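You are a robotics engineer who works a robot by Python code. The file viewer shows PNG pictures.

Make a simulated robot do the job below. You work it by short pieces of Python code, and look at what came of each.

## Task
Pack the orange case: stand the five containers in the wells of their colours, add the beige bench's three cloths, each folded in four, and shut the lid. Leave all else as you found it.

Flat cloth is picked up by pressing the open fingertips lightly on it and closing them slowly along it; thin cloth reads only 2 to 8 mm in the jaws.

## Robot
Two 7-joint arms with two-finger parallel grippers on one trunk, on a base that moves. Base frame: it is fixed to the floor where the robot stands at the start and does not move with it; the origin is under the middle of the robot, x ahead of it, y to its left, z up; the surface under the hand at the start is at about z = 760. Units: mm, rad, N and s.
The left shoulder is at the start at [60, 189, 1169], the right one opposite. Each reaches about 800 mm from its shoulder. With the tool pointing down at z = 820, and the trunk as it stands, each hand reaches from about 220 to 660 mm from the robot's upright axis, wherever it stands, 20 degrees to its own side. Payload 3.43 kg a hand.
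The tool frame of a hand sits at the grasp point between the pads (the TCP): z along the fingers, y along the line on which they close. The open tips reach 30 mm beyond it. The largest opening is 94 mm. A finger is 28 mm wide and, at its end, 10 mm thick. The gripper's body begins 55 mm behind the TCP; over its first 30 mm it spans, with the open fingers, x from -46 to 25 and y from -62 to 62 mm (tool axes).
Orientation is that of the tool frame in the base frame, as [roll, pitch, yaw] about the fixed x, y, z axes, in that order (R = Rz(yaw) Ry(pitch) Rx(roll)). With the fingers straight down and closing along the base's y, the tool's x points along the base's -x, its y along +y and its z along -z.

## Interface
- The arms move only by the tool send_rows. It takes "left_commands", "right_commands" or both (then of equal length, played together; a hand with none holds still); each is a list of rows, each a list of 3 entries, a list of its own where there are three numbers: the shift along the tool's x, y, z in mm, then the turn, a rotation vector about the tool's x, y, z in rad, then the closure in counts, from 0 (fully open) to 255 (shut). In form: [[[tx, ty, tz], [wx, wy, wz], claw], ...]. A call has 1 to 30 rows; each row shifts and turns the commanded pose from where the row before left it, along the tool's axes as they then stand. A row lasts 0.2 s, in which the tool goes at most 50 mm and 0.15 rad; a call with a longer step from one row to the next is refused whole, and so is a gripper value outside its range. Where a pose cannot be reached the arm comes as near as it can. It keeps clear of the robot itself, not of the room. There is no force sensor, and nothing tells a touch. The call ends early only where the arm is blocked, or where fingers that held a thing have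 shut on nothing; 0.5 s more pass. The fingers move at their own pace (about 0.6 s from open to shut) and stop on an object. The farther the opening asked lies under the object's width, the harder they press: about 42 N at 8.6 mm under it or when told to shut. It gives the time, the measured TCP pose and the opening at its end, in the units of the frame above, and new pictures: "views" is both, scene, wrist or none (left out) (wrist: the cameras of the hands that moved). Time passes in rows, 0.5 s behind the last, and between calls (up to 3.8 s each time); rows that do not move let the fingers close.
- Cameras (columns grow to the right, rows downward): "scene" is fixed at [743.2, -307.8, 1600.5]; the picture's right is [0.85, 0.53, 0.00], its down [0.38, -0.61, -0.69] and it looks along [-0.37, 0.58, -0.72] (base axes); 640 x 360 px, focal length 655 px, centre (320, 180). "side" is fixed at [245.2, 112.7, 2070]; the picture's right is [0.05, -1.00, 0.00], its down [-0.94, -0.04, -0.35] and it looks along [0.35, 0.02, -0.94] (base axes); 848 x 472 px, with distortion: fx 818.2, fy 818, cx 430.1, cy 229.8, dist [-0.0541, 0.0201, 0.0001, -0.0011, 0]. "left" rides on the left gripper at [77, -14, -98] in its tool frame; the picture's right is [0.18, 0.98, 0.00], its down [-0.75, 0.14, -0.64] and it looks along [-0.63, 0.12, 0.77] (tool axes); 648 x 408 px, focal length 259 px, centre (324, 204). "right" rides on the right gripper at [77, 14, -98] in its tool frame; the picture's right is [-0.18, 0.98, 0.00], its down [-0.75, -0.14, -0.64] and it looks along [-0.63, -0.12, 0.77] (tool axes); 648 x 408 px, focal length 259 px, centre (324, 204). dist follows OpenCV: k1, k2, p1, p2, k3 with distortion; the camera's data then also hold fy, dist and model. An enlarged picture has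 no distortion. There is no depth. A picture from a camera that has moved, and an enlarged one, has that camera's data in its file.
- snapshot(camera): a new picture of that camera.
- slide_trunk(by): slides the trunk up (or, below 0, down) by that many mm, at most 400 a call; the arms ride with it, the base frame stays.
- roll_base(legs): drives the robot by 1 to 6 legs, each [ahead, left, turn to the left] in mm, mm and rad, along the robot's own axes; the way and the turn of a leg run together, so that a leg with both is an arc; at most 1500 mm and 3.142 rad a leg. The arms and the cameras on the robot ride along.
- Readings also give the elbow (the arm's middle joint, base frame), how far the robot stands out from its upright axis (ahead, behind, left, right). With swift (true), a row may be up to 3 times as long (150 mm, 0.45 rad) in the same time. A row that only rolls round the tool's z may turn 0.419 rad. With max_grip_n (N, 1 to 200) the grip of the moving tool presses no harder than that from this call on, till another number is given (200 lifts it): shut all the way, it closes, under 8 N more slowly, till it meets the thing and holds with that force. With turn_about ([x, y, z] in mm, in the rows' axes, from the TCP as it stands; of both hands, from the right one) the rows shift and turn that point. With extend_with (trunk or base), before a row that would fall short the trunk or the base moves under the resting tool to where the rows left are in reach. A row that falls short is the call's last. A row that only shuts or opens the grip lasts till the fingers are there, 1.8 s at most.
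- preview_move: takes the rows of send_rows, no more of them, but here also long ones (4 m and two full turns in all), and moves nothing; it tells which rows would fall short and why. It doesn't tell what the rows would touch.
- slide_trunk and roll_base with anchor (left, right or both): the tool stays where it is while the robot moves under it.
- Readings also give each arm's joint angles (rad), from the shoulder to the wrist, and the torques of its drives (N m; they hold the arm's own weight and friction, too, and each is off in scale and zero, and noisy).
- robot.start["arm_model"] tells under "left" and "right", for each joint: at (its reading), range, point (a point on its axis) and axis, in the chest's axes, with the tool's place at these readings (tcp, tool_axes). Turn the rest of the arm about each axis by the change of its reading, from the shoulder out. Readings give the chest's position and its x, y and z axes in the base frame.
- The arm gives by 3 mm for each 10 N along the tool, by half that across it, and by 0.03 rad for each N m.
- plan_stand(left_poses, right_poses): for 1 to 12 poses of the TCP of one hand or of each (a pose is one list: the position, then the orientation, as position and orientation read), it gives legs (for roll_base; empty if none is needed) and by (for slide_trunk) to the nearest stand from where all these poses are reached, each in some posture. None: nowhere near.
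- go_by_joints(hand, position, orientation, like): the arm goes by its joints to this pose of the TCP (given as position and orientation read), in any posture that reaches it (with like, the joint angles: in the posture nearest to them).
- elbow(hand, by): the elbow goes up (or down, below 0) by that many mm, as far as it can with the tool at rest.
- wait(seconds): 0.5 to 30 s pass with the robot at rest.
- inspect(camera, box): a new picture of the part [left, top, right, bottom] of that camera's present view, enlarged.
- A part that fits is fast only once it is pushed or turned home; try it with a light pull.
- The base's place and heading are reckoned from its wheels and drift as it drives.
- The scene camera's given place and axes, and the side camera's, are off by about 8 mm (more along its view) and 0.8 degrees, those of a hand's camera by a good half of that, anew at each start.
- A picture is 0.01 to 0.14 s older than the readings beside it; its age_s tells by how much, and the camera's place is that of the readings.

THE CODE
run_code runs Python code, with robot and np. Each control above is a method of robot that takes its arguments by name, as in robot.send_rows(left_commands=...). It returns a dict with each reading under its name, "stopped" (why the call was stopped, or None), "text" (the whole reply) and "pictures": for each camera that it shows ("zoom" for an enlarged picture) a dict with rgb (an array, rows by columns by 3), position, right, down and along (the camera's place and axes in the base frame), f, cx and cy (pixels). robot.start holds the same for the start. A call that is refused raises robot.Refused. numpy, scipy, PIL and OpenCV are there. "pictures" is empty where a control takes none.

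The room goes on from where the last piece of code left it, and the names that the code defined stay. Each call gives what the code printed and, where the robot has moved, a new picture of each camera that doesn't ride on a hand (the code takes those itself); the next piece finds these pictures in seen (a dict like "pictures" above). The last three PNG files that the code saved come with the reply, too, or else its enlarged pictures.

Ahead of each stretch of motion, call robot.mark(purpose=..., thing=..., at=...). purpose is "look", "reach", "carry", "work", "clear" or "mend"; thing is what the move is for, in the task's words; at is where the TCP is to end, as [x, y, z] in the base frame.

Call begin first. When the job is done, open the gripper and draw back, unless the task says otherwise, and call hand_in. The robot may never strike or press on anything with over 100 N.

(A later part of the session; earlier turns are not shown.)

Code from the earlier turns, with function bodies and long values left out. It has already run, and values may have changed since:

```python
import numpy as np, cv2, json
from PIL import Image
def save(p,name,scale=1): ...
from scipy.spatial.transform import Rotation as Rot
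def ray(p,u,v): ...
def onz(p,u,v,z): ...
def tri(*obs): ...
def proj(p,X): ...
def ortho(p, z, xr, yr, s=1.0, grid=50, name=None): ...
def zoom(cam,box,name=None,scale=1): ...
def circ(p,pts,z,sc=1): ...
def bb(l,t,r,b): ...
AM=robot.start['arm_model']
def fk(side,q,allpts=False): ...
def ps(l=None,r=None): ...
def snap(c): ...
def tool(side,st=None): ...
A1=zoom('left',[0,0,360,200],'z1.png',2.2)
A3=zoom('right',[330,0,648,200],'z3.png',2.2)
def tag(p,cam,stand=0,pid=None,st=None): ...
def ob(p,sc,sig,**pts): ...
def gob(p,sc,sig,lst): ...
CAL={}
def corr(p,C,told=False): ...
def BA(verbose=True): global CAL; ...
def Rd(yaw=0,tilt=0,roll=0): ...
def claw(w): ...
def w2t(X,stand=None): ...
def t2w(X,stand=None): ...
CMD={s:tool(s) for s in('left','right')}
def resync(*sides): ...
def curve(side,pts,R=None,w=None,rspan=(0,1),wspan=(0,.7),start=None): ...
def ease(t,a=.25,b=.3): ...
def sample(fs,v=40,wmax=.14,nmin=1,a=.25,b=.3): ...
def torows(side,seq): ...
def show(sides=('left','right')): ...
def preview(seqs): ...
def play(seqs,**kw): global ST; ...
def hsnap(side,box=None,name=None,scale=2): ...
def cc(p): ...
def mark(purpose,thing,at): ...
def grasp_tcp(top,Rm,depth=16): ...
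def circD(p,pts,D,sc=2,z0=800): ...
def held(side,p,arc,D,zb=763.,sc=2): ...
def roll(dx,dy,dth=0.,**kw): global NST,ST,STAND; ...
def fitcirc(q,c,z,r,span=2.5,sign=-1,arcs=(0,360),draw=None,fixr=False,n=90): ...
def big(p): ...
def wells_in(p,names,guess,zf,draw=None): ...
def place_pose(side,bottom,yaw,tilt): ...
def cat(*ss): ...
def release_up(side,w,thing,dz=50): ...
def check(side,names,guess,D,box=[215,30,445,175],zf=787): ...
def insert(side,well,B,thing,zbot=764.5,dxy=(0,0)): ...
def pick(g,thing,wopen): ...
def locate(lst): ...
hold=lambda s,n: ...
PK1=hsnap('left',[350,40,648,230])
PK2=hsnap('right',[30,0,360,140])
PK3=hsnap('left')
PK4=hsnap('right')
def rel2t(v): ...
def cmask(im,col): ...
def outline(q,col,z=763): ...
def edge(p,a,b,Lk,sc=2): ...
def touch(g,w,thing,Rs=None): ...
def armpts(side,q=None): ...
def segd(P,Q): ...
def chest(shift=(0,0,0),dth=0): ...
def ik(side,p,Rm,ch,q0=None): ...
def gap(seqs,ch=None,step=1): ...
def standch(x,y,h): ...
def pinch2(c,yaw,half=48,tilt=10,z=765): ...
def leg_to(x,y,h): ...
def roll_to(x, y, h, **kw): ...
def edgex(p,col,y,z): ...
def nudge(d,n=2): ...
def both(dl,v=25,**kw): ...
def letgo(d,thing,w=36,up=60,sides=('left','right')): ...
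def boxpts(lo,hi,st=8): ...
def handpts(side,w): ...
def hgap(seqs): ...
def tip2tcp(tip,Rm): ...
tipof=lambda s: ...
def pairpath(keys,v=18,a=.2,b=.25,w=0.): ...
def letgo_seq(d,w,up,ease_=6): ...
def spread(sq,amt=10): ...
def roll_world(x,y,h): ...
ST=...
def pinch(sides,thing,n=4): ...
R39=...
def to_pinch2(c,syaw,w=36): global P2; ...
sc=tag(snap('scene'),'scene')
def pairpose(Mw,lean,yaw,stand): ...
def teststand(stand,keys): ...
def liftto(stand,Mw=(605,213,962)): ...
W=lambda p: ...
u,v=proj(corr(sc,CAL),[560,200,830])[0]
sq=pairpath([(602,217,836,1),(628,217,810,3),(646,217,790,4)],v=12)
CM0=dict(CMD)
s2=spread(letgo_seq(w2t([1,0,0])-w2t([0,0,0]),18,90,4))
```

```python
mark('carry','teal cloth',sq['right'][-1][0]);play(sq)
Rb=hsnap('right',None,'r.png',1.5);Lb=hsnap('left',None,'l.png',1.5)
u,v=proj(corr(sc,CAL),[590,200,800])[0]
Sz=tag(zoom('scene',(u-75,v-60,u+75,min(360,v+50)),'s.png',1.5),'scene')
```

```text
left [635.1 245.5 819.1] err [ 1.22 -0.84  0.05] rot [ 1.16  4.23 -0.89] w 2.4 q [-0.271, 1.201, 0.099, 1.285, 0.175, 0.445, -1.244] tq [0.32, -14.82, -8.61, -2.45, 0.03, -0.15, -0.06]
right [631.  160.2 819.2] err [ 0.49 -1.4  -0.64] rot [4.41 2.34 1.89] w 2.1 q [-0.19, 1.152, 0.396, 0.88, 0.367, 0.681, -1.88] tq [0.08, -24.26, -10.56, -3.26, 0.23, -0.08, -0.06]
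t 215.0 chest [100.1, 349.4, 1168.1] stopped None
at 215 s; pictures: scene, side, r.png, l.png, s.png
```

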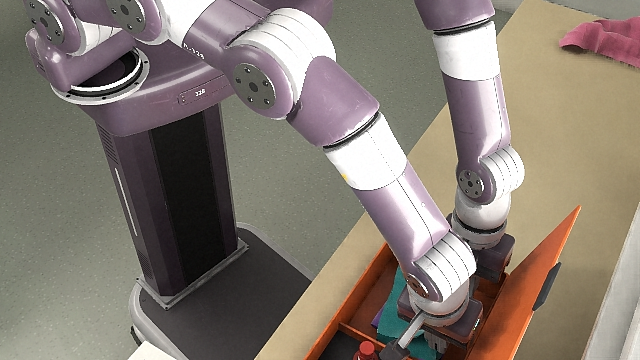

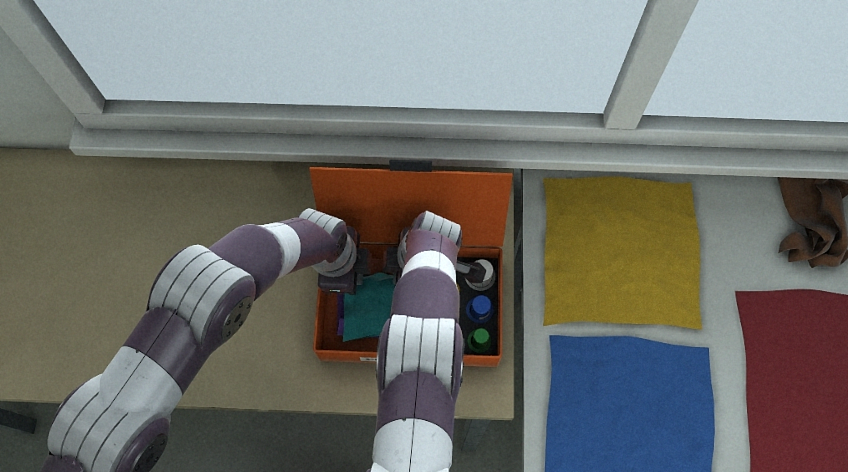

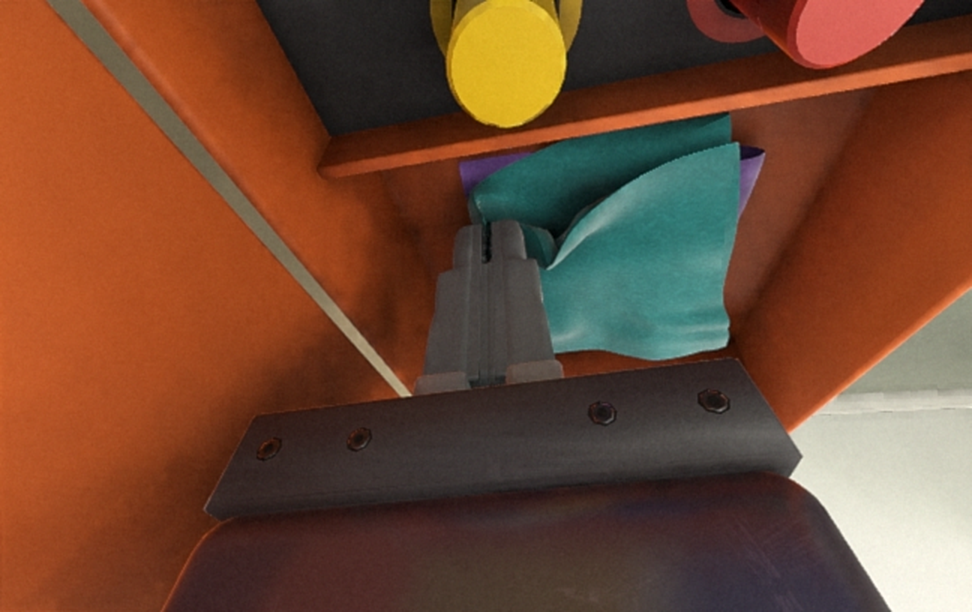

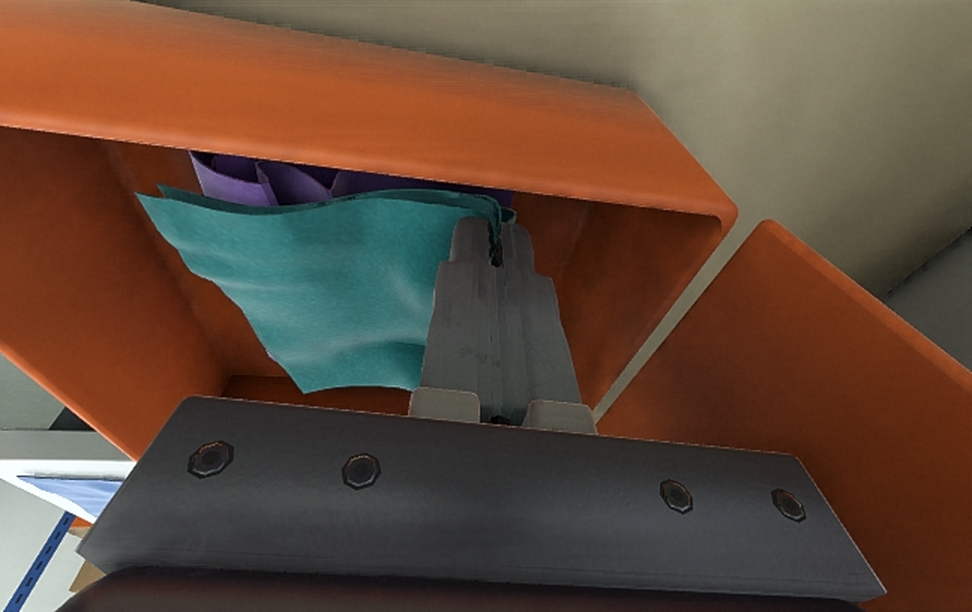

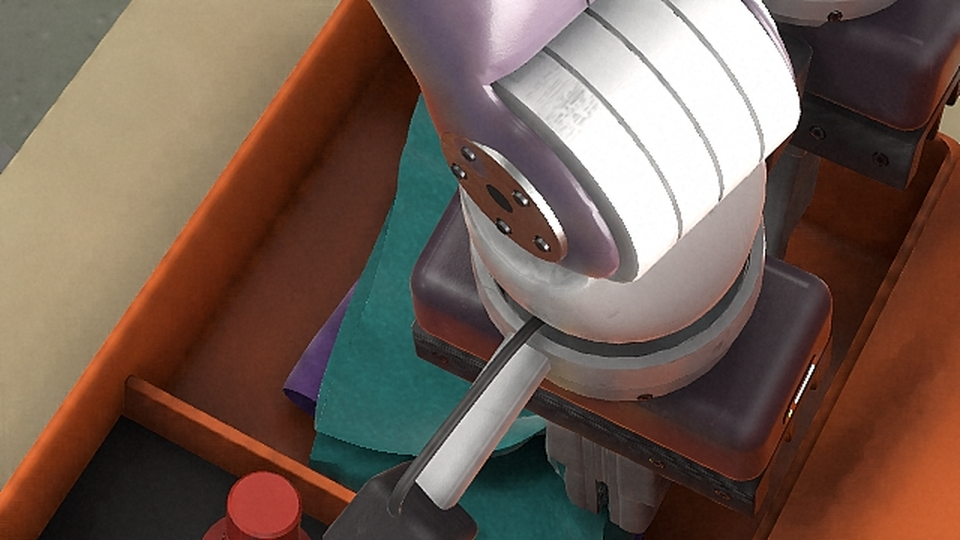

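```python
s2=spread(letgo_seq(w2t([1,0,0])-w2t([0,0,0]),18,90,4))
# flow on up and back, out of the way of the lid
for s in CMD:
    s2[s]=s2[s][:-2]+sample({s:curve(s,[s2[s][-2][0]+(-4,0,10),s2[s][-1][0]+(-40,0,55),s2[s][-1][0]+(-120,0,70)],start=s2[s][-3])},v=30,a=.01)[s]
hgap(s2);gap(s2,step=3)
mark('clear','teal cloth',s2['right'][-1][0]);play(s2)
Rb=hsnap('right',None,'r.png',1.5)
u,v=proj(corr(sc,CAL),[600,213,780])[0]
Sp=tag(zoom('scene',(u-75,v-55,u+75,min(360,v+50)),'s.png',1.5),'scene')
Lb=hsnap('left',None,'l.png',1.5)
```

```text
hand gap 14 14 14 14 18 22 26 29 32 33 34 34 34 34
case gap 14 13 13 14 17 19 30 43 62 85 105 110 112 114
arm gap 131 131 142 150 150 150 q [-0.41, 0.56, 0.15, 1.92, 0.15, 0.39, -1.09] [-0.15, 0.36, 0.59, 1.57, 0.41, 0.6, -1.98]
left [515.6 254.7 979.2] err [ 0.52 -1.59  0.15] rot [-0.19 -1.66 -0.17] w 18.6 q [-0.41, 0.541, 0.19, 1.887, 0.145, 0.396, -1.082] tq [0.42, -10.14, -7.38, -2.84, 0.02, -0.01, -0.09]
right [511.9 150.2 979.4] err [ 0.19 -1.35 -0.44] rot [4.41 2.34 1.89] w 18.0 q [-0.143, 0.349, 0.62, 1.55, 0.41, 0.609, -1.981] tq [0.23, -16.76, -10.36, -2.98, 0.08, 0.08, 0.04]
t 218.3 chest [98.6, 349.6, 1168.3] stopped None
at 218 s; pictures: scene, side, r.png, s.png, l.png
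```

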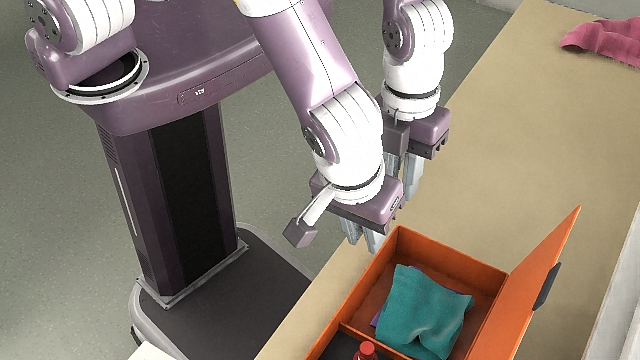

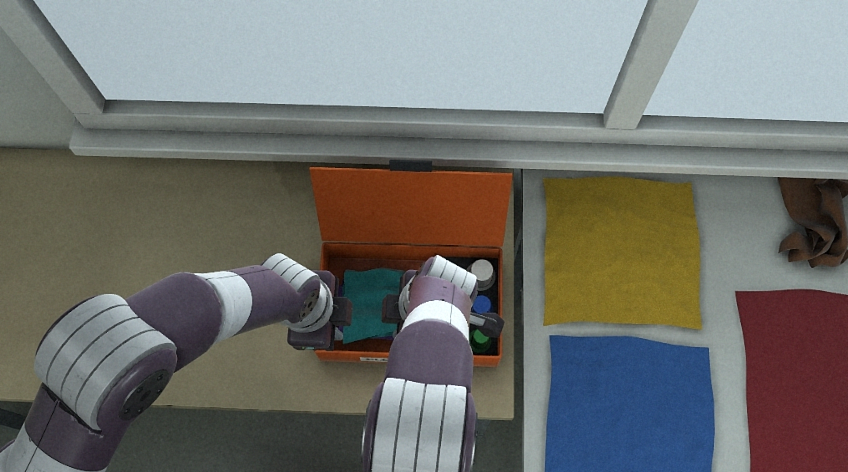

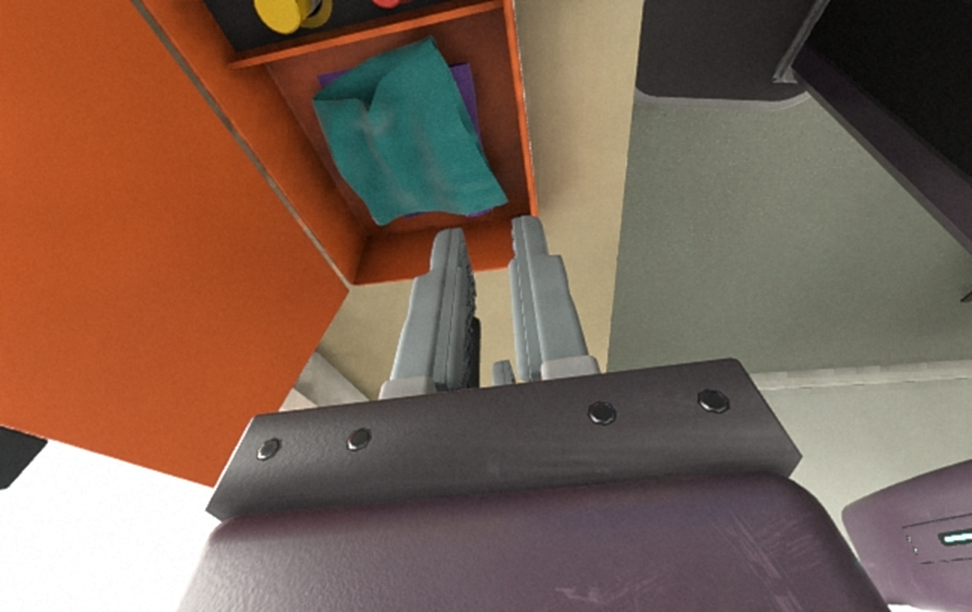

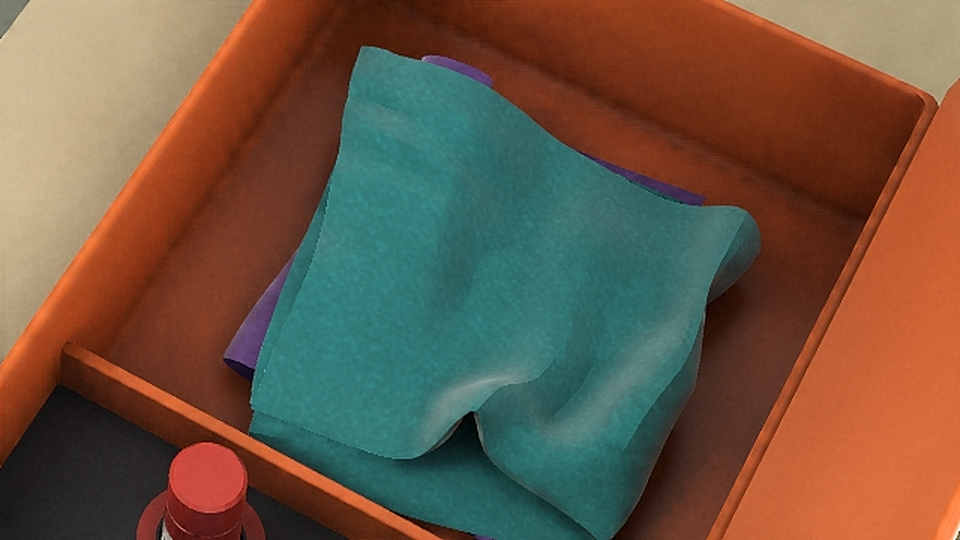

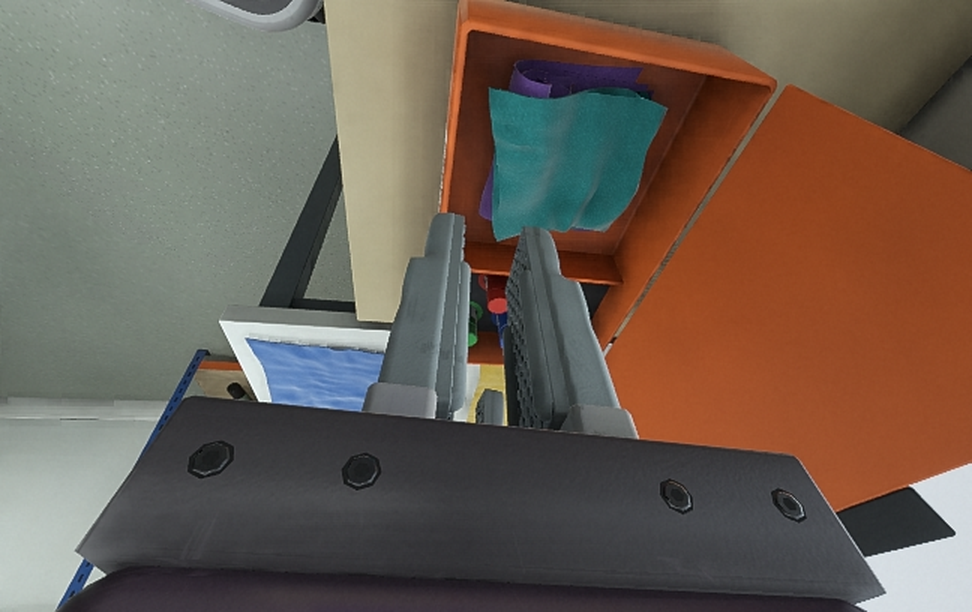

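```python
Lz=hsnap('left',(300,20,470,170),'l.png',1.6);Rz_=hsnap('right',(190,10,360,160),'r.png',1.6)
Sq=tag(zoom('side',(320,245,440,365),'t.png',1.2),'side')
print(Lz['rgb'].shape,Rz_['rgb'].shape)
```

```text
(408, 648, 3) (408, 648, 3)
at 218 s; pictures: l.png, r.png, t.png
```

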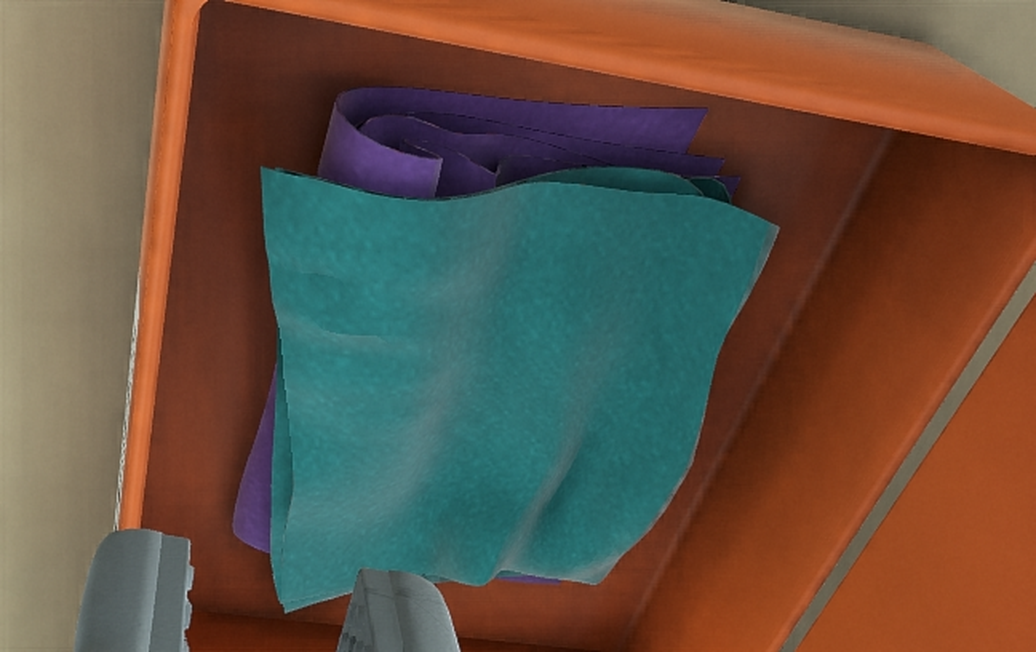

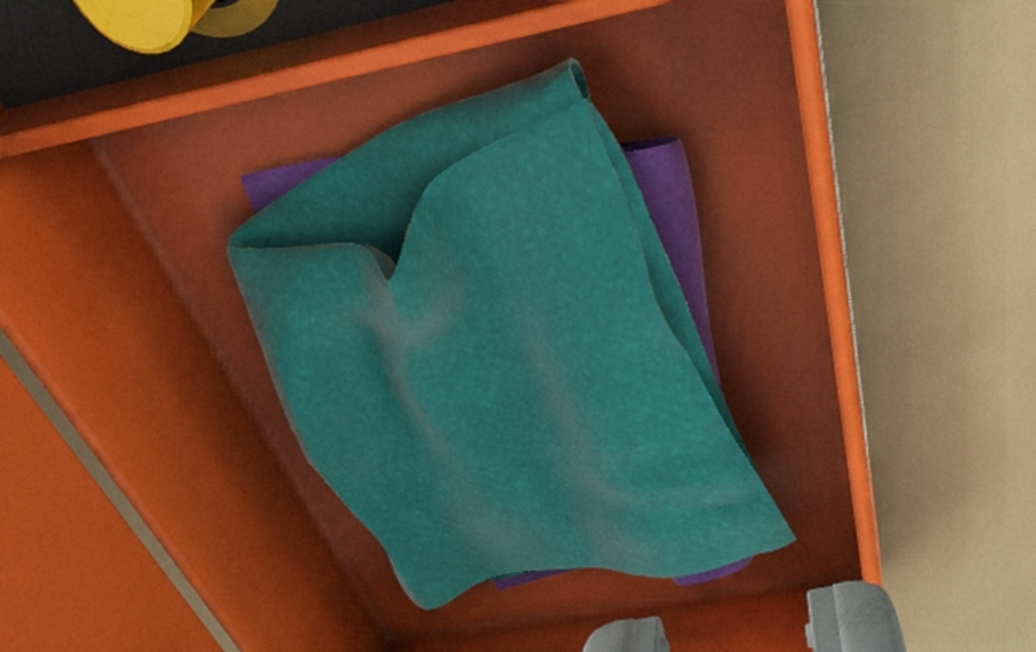

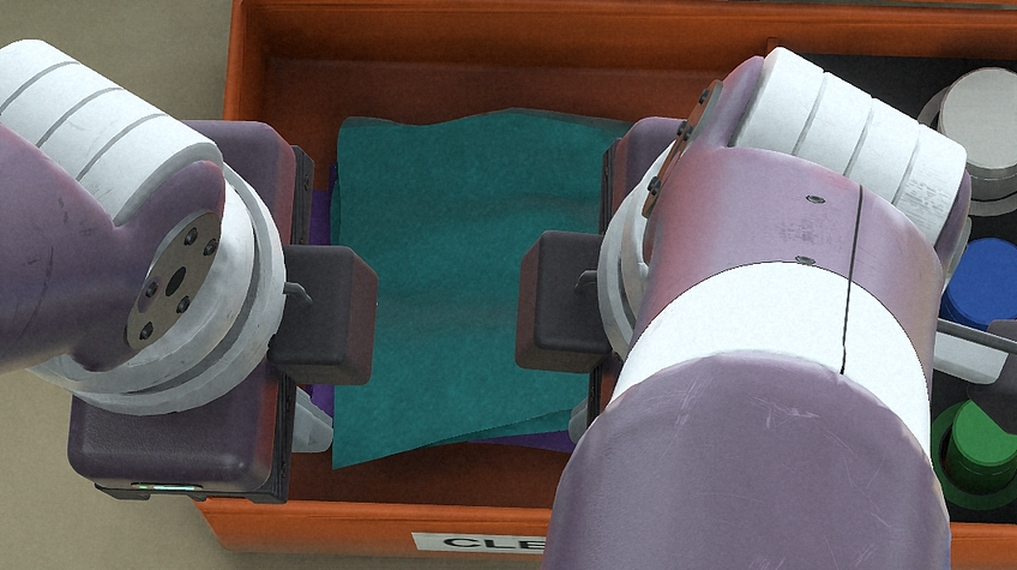

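```python
k=1.6
print('front-left',tri((W(Lz),261/k,167/k),(W(Rz_),796/k,540/k),(W(Sp),360/1.5,47/1.5)))
print('front-right',tri((W(Lz),285/k,611/k),(W(Rz_),588/k,99/k),(W(Sp),251/1.5,408/1.5)))
print('back-left',tri((W(Lz),778/k,228/k),(W(Rz_),428/k,608/k),(W(Sp),752/1.5,215/1.5)))
print('back-right',tri((W(Lz),598/k,583/k),(W(Rz_),229/k,245/k),(W(Sp),610/1.5,540/1.5)))
print('kink',tri((W(Rz_),390/k,280/k),(W(Sp),473/1.5,411/1.5)))
for n in('PK1','PK2','PK3','PK4'):
    p=globals()[n];print(n,p.get('cam'),p['rgb'].shape,p['position'])
Z=tag(zoom('scene',(545,0,640,75),'s.png',1.8),'scene')
save(PK1,'l.png',1.7);save(PK2,'r.png',1.7)
```

```text
front-left (array([535.97, 262.85, 789.56]), [0.7, 1.1, 1.5])
front-right (array([564.74, 142.13, 784.67]), [1.5, 2.1, 1.3])
back-left (array([656.24, 269.42, 789.73]), [1.0, 1.7, 1.0])
back-right (array([662.68, 160.16, 777.82]), [0.9, 0.7, 1.4])
kink (array([618.49, 167.31, 794.72]), [0.9, 0.9])
PK1 left (408, 648, 3) [ 494.9 1197.7  972.2]
PK2 right (408, 648, 3) [ 766.  1044.5  981.7]
PK3 left (408, 648, 3) [ 498.9 1198.   914. ]
PK4 right (408, 648, 3) [ 765.5 1048.3  927.8]
at 218 s; pictures: s.png, l.png, r.png
```

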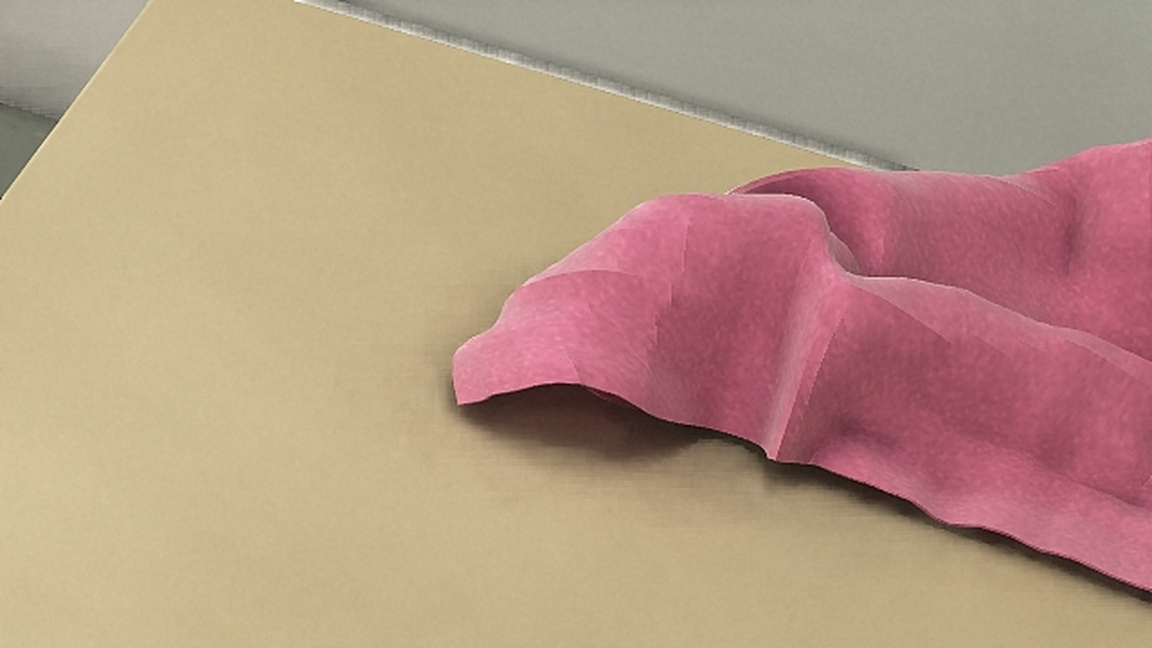

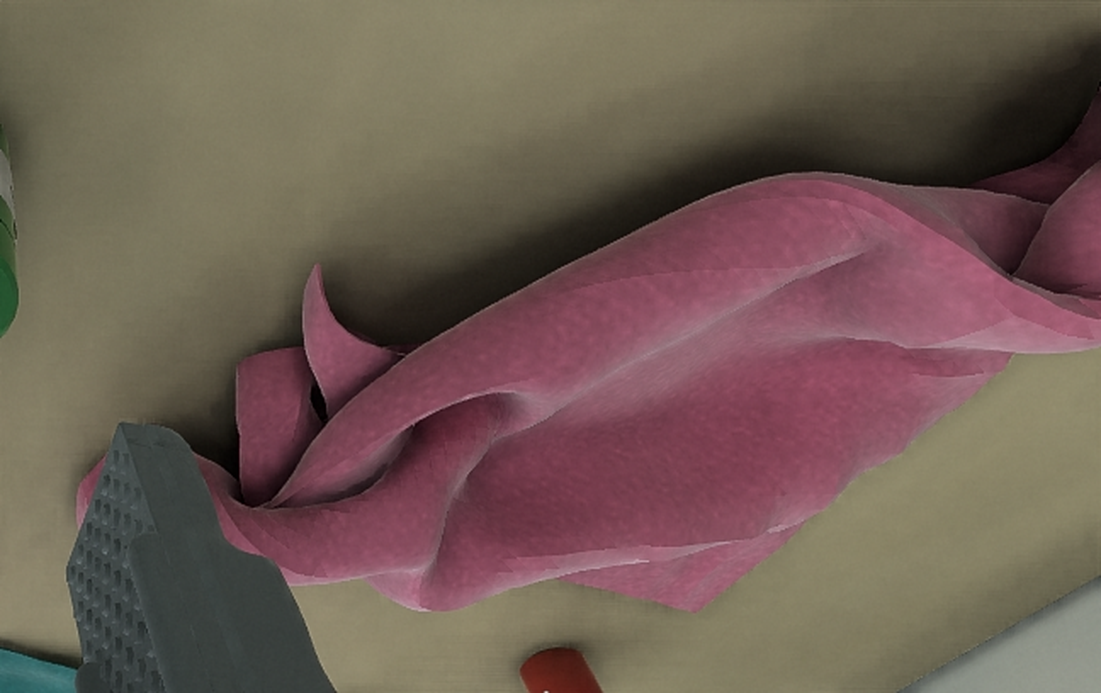

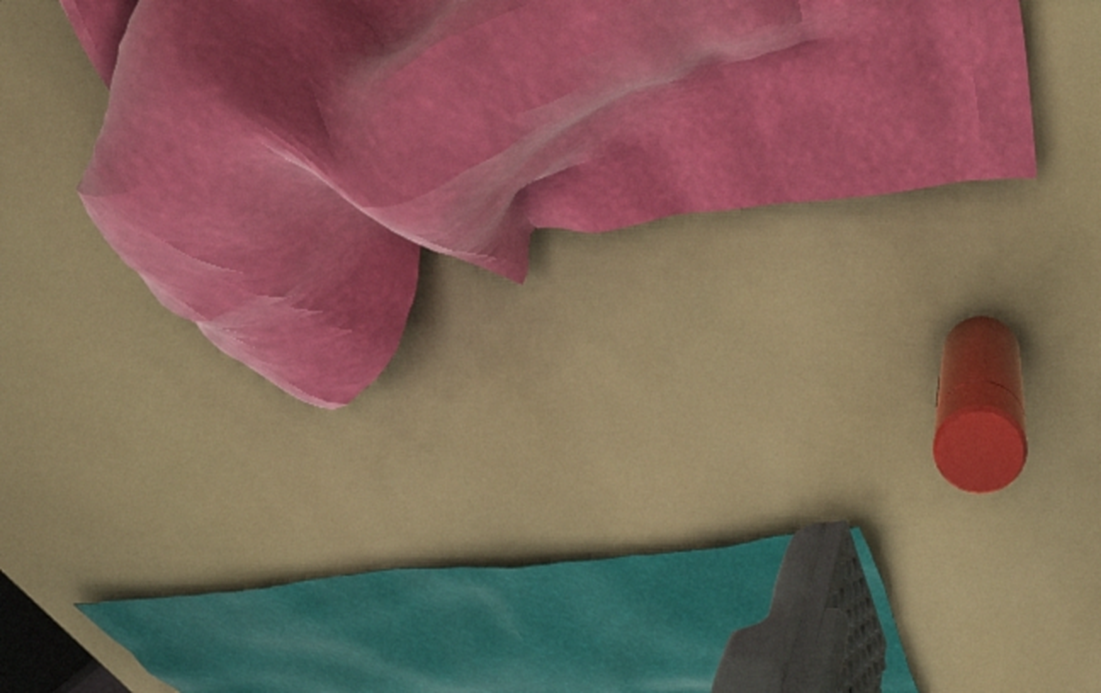

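```python
save(PK3,'l.png',1.7);save(PK4,'r.png',1.7)
for n in('A1','A3','L2','L12','R12','R39'):
    p=globals()[n];print(n,p.get('cam'),p['rgb'].shape,p['position'],p['f'],p['stand'])
ims=[]
for n in('A1','A3','L2','L12','R12','R39'):
    p=globals()[n];q=corr(p,CAL);uv=proj(q,[[x,y,z] for x in(530,780) for y in(985,1175) for z in(760,810)])
    b=np.r_[uv.min(0),uv.max(0)].round().astype(int);b=np.clip(b,0,[648,408,648,408]);print(n,b)
    if b[2]-b[0]>10 and b[3]-b[1]>10:
        im=Image.fromarray(p['rgb']).crop(tuple(b));s=min(560/im.width,400/im.height);ims.append(im.resize((int(im.width*s),int(im.height*s)),Image.LANCZOS))
M=Image.new('RGB',(1680,800))
for i,im in enumerate(ims):M.paste(im,(560*(i%3),400*(i//3)))
M.save('m.png')
```

```text
A1 left (408, 648, 3) [ 540.7 1105.3 1244.1] 466.6 1
A3 right (408, 648, 3) [ 515.4  784.7 1231.1] 528.2 1
L2 left (408, 648, 3) [ 773.5 1149.   983.8] 259.2 1
L12 left (408, 648, 3) [ 494.9 1197.7  972.2] 259.2 3
R12 right (408, 648, 3) [ 766.  1044.5  981.7] 259.2 3
R39 right (408, 648, 3) [ 411.5  843.8 1016.9] 259.2 8
A1 [409   0 648 295]
A3 [250   0 648 310]
L2 [  0   0 376 221]
L12 [325   0 648 251]
R12 [  0   0 364 164]
R39 [461  76 648 293]
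at 218 s; pictures: l.png, r.png, m.png
```

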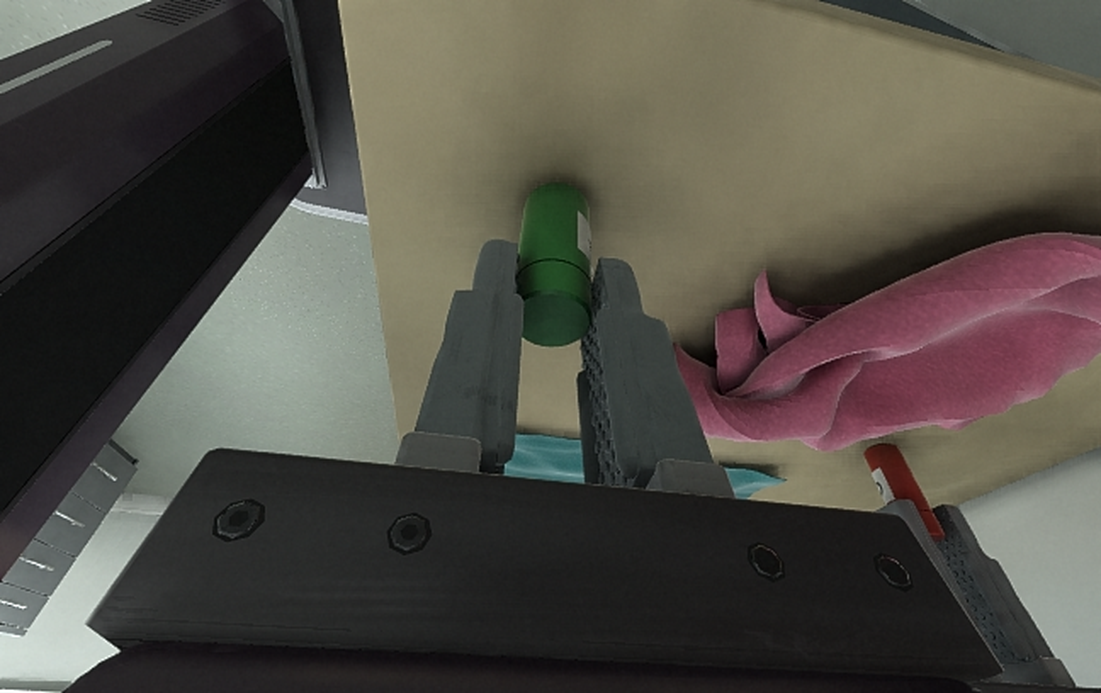

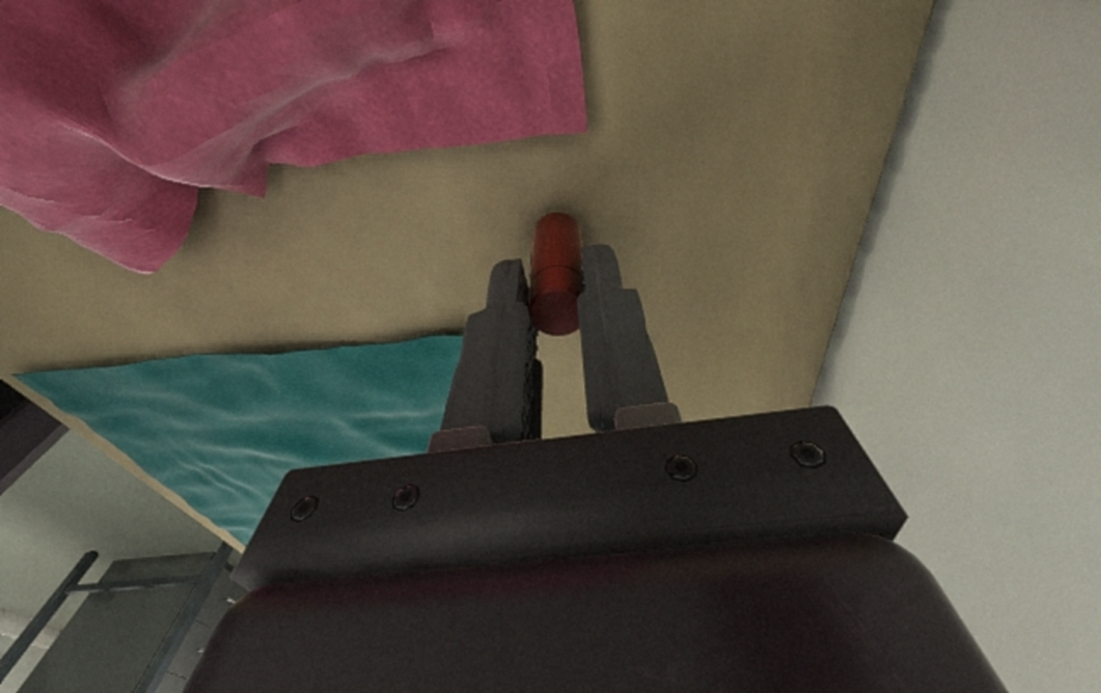

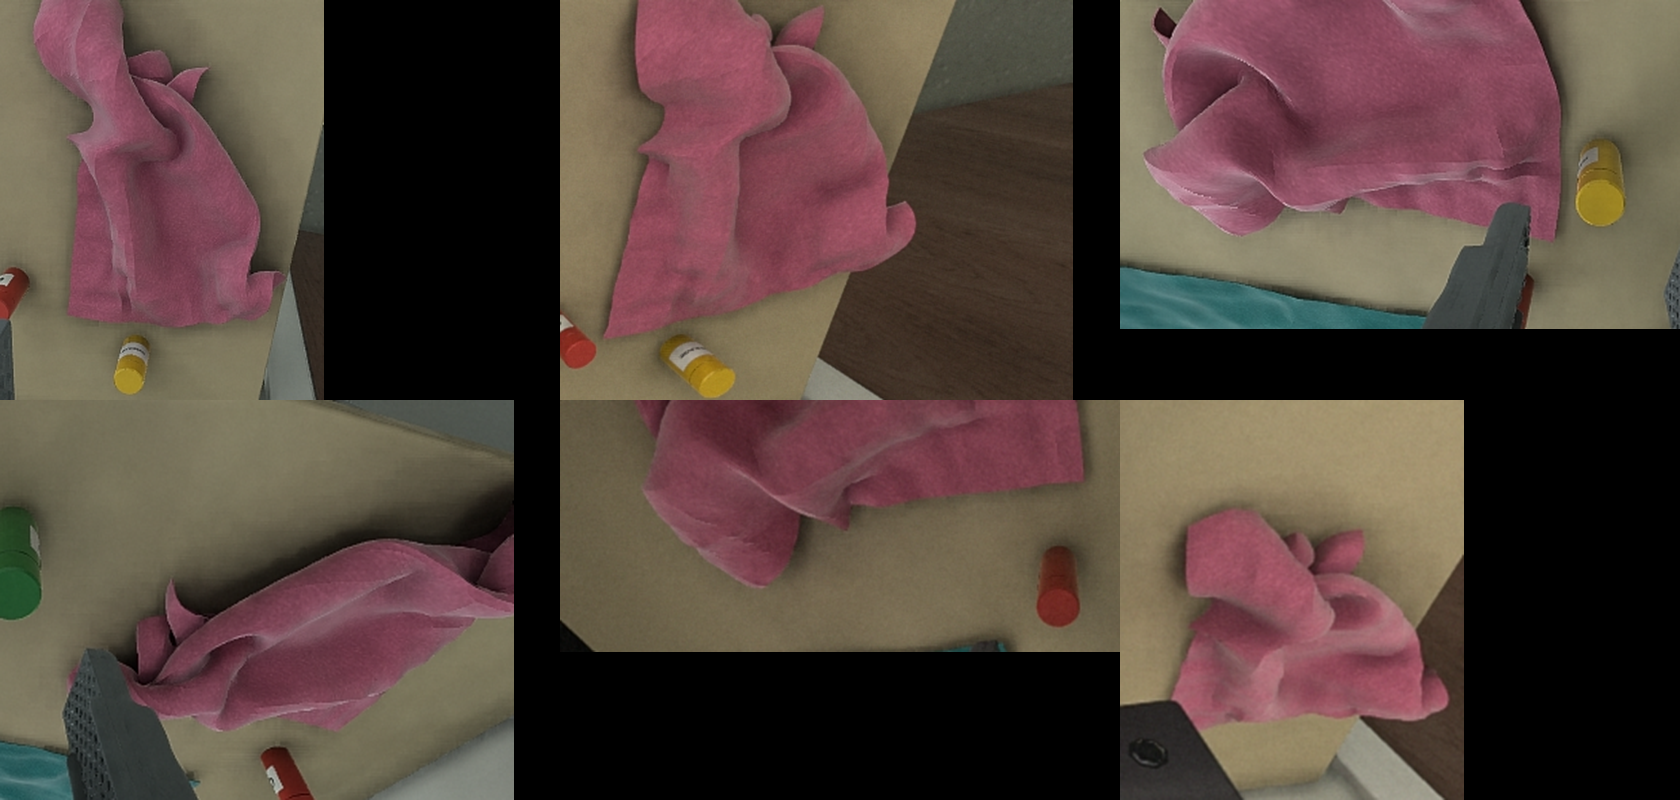

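```python
def crop(p,X,r,size=560):
    q=corr(p,CAL);u,v=proj(q,X)[0];d=(np.array(X)-q['position'])@q['along'];h=r*p['f']/d
    M=np.array([[size/(2*h),0,-(u-h)*size/(2*h)],[0,size/(2*h),-(v-h)*size/(2*h)]]);M2=M.copy();M2[:,2]+=.5*M[0,0]-.5
    return cv2.warpAffine(p['rgb'],M2,(size,size),flags=cv2.INTER_CUBIC),M
Cs={n:crop(globals()[n],[735,1140,790],65) for n in('A1','A3','R39')}
Image.fromarray(np.hstack([c[0] for c in Cs.values()])).save('m.png')
print([(n,globals()[n]['base']) for n in('A1','PK1','L2')],AM['left']['range'],AM['right']['range'])
ortho(corr(A1,CAL),770,(520,820),(960,1200),3,name='o.png');
```

```text
[('A1', array([251.  , 865.3 ,  -0.01])), ('PK1', array([270.2 , 878.1 ,  -0.03])), ('L2', array([251.1 , 865.4 ,  -0.01]))] [[-2.25147, 2.25147], [-0.31416, 2.70526], [-0.45379, 1.65806], [0.03491, 2.56563], [-2.86234, 2.86234], [-2.00713, 0.95993], [-3.00197, 3.00197]] [[-2.25147, 2.25147], [-0.31416, 2.70526], [-0.45379, 1.65806], [0.03491, 2.56563], [-2.86234, 2.86234], [-2.00713, 0.95993], [-3.00197, 3.00197]]
at 218 s; pictures: m.png, o.png
```

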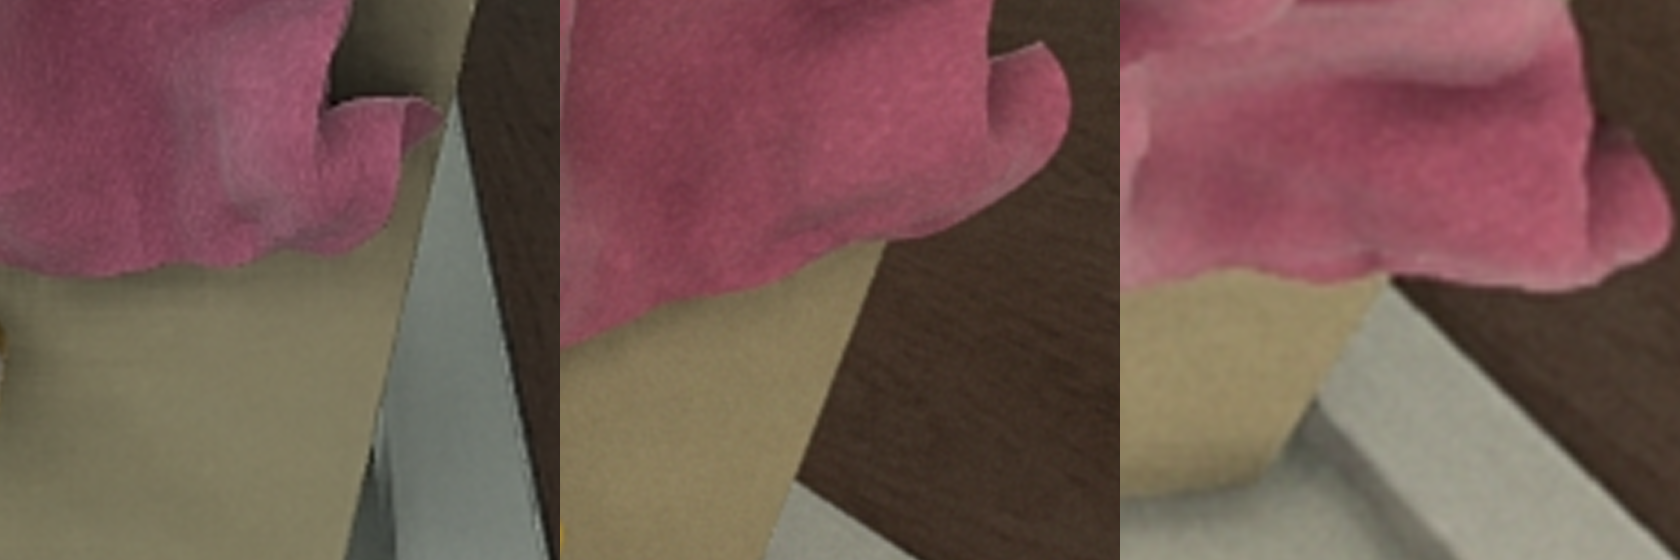

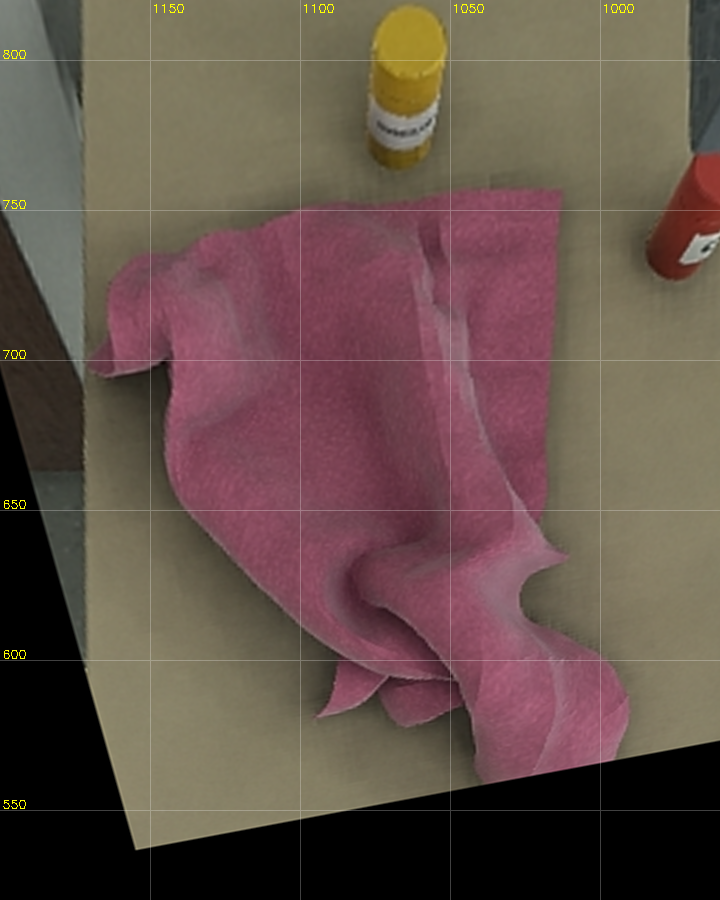

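```python
save(R39,'r.png',1.5);save(A3,'l.png',1.5);save(A1,'m.png',1.5)
q=corr(sc,CAL);print(onz(q,480,3,0),onz(q,515,14,0),onz(q,165,52,0))
```

```text
[ -23.62 2321.33    0.  ] [ 143.4 2320.7    0. ] [-974.28 1262.22    0.  ]
at 218 s; pictures: r.png, l.png, m.png
```

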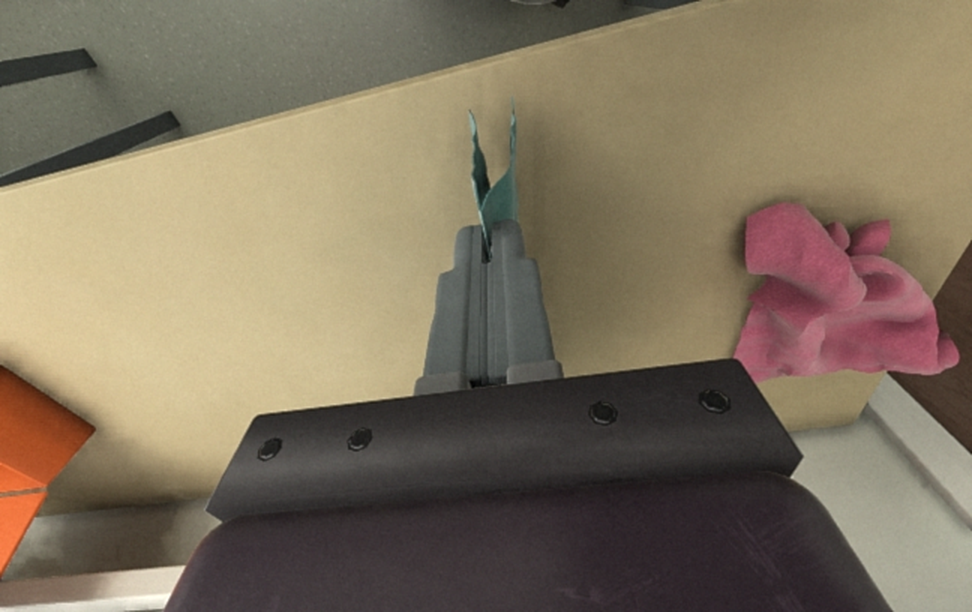

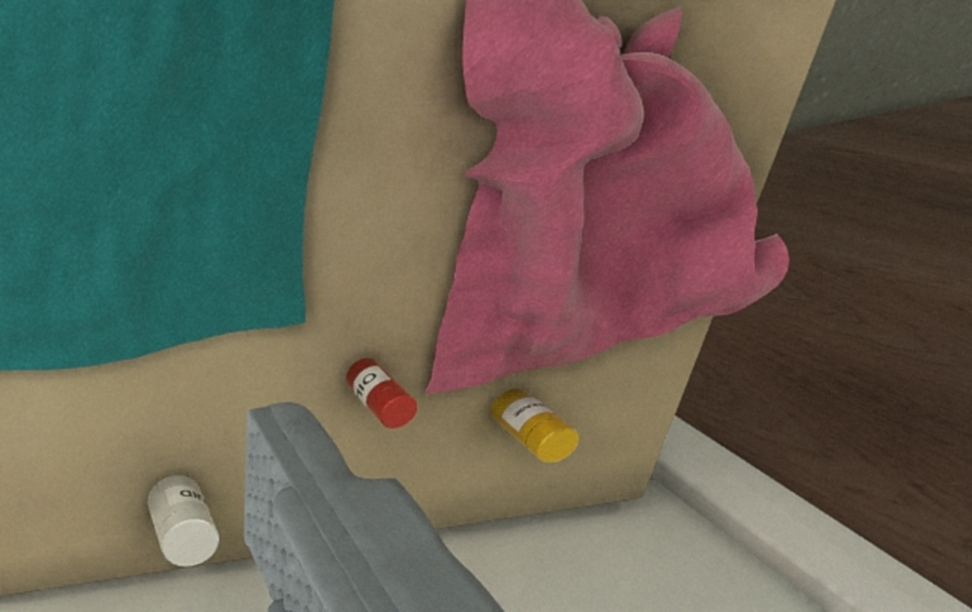

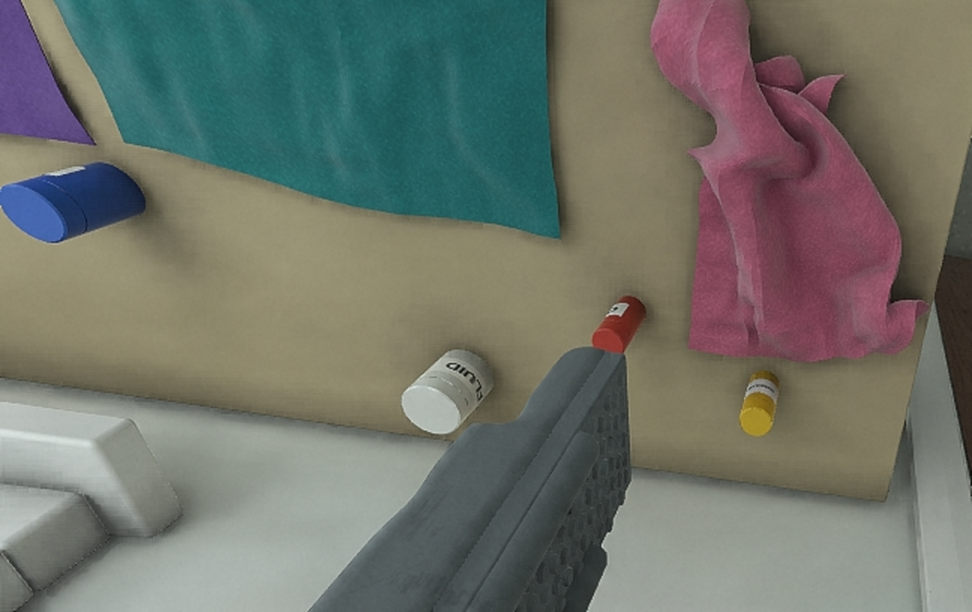

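```python
def uncrop(n,u,v):
    M=Cs[n][1];return corr(globals()[n],CAL),(u-M[0,2])/M[0,0],(v-M[1,2])/M[1,1]
print('arch near apex',tri(uncrop('A1',408,99),uncrop('A3',482,42)))
print('corner',tri(uncrop('A1',443,115),(corr(PK1,CAL),1099/1.7,85/1.7)))
print('dip',tri(uncrop('A1',325,107),uncrop('A3',430,62)))
Rz=lambda a:Rot.from_rotvec([0,0,a]).as_matrix()
def here(stand,p,Rm):
    bx,by,bh=ST['robot x, y, heading'];G=Rz(bh-stand[2]);return np.r_[bx,by,0]+G@(np.array(p,float)-np.r_[stand[:2],0]),G@Rm
def simul(items,q=None,dz=0,sub=3):
    """items: (stand,{side:(tip,R)})"""
    q=q or {s:np.array(ST[s+'_joint angles']) for s in CMD};ch=chest((0,0,dz));prev=None
    for st,P in items:
        cur={s:here(st,tip2tcp(*P[s]),P[s][1]) for s in CMD};gm=1e9;em=0;q6={s:9 for s in CMD}
        for a in (np.arange(1,sub+1)/sub if prev else [1]):
            pts={}
            for s in CMD:
                p,Rm=cur[s]
                if prev: p=prev[s][0]+(p-prev[s][0])*a;Rm=prev[s][1]@Rot.from_rotvec(a*Rot.from_matrix(prev[s][1].T@Rm).as_rotvec()).as_matrix()
                for _ in range(2): q[s],er,pts[s]=ik(s,p,Rm,ch,q[s])
                em=max(em,er);q6[s]=min(q6[s],q[s][5])
            gm=min(gm,segd(pts['left'][:7],pts['right'][:7])[0])
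        print('gap %d err %.0f'%(gm,em),np.round(q['left'],2),np.round(q['right'],2));prev=cur
    return q
def hang(c,ang,z,half=96,yl=-45,yr=45):
    n=Rz(np.radians(ang))@[0,1,0];c=np.r_[c,z]
    return {'left':(c+n*half,Rd(ang+yl)),'right':(c-n*half,Rd(ang+yr))}
S1=(150,1060,0);S2=(150,880,-.45)
it=[(S1,{'left':((600,1180,930),Rd(-45)),'right':((600,1020,930),Rd(60))}),
    (S1,{'left':((712,1158,830),Rd(0)),'right':((740,1032,830),Rd(45))}),
    (S1,{'left':((712,1158,762),Rd(0)),'right':((740,1032,761),Rd(45))}),
    (S1,hang((700,1080),0,900,85,-25)),(S1,hang((640,1060),-15,1020)),(S1,hang((640,1000),-64,1020)),
    (S2,hang((600,640),-90,1020)),(S2,hang((600,700),-90,970)),(S2,hang((600,830),-90,860)),(S2,hang((600,770),-90,830)),(S2,hang((600,700),-90,765))]
simul(it);print();simul(it,dz=80);
```

```text
arch near apex (array([ 686.22, 1159.25,  794.27]), [0.7, 0.7])
corner (array([ 687.15, 1166.24,  798.52]), [0.6, 0.6])
dip (array([ 685.46, 1140.87,  805.6 ]), [2.2, 2.2])
gap 160 err 0 [-0.17  0.62  0.18  1.82  0.    0.52 -0.62] [-0.37  0.47  0.59  1.44 -0.    0.65 -0.68]
gap 129 err 0 [-0.18  1.18  0.05  1.21  0.    0.7   0.18] [-0.3   1.28  0.21  0.7  -0.    0.96 -0.49]
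gap 129 err 0 [-0.18  1.37  0.05  1.07  0.    0.65  0.18] [-0.3   1.54  0.12  0.53 -0.    0.95 -0.49]
gap 141 err 0 [-0.17  0.99  0.04  1.36  0.    0.75 -0.27] [-0.25  0.87  0.35  1.08 -0.    0.83 -0.53]
gap 175 err 0 [-0.2   0.69 -0.01  1.54  0.    0.92 -0.84] [-0.24  0.35  0.42  1.52 -0.    0.85 -0.29]
gap 146 err 34 [-0.38  0.98 -0.22  1.32  0.    0.96 -1.52] [-0.25  0.15  0.49  1.76 -0.    0.74  0.58]
gap 136 err 37 [-0.3   0.99 -0.22  1.3   0.    0.96 -1.61] [-0.34  0.25  0.46  1.64 -0.    0.79  0.68]
gap 137 err 25 [-0.22  1.04 -0.22  1.35  0.    0.96 -1.69] [-0.5   0.32  0.53  1.64 -0.    0.65  0.83]
gap 142 err 0 [ 0.01  1.03 -0.05  1.64  0.    0.53 -1.92] [-0.82  0.63  0.58  1.45 -0.    0.48  1.16]
gap 145 err 0 [-0.1   1.18 -0.08  1.46  0.    0.58 -1.81] [-0.68  0.66  0.63  1.46 -0.    0.38  1.01]
gap 146 err 0 [-0.22  1.48 -0.14  1.09  0.    0.7  -1.69] [-0.5   0.83  0.67  1.37 -0.    0.27  0.83]

gap 160 err 0 [-0.17  0.81  0.24  1.74  0.    0.35 -0.62] [-0.37  0.65  0.64  1.35 -0.    0.5  -0.68]
gap 129 err 0 [-0.18  1.41  0.04  1.04  0.    0.65  0.18] [-0.3   1.61  0.07  0.51 -0.    0.96 -0.49]
gap 129 err 13 [-0.18  1.66 -0.01  0.81  0.    0.68  0.18] [-0.3   1.98 -0.22  0.39 -0.    0.96 -0.49]
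gap 141 err 0 [-0.17  1.17  0.06  1.27  0.    0.64 -0.27] [-0.25  1.23 -0.03  1.26 -0.    0.67 -0.53]
gap 175 err 0 [-0.2   0.81  0.05  1.55  0.    0.73 -0.84] [-0.24  0.72  0.03  1.8  -0.    0.59 -0.29]
gap 154 err 12 [-0.38  1.18 -0.22  1.19  0.    0.96 -1.52] [-0.25  0.56  0.1   2.04 -0.    0.43  0.59]
gap 145 err 15 [-0.3   1.19 -0.22  1.17  0.    0.96 -1.61] [-0.34  0.63  0.07  1.93 -0.    0.51  0.68]
gap 148 err 4 [-0.22  1.18 -0.16  1.3   0.    0.82 -1.69] [-0.5   0.74  0.12  1.9  -0.    0.38  0.83]
gap 127 err 0 [ 0.01  1.22 -0.01  1.51  0.    0.43 -1.92] [-0.82  1.08  0.14  1.63 -0.    0.29  1.16]
gap 128 err 0 [-0.1   1.38 -0.06  1.3   0.    0.52 -1.81] [-0.68  1.13  0.18  1.63 -0.01  0.2   1.02]
gap 130 err 0 [-0.22  1.78 -0.17  0.78  0.    0.75 -1.69] [-0.5   1.31  0.19  1.5  -0.01  0.13  0.84]
at 218 s; pictures: none, as the robot has not moved
```

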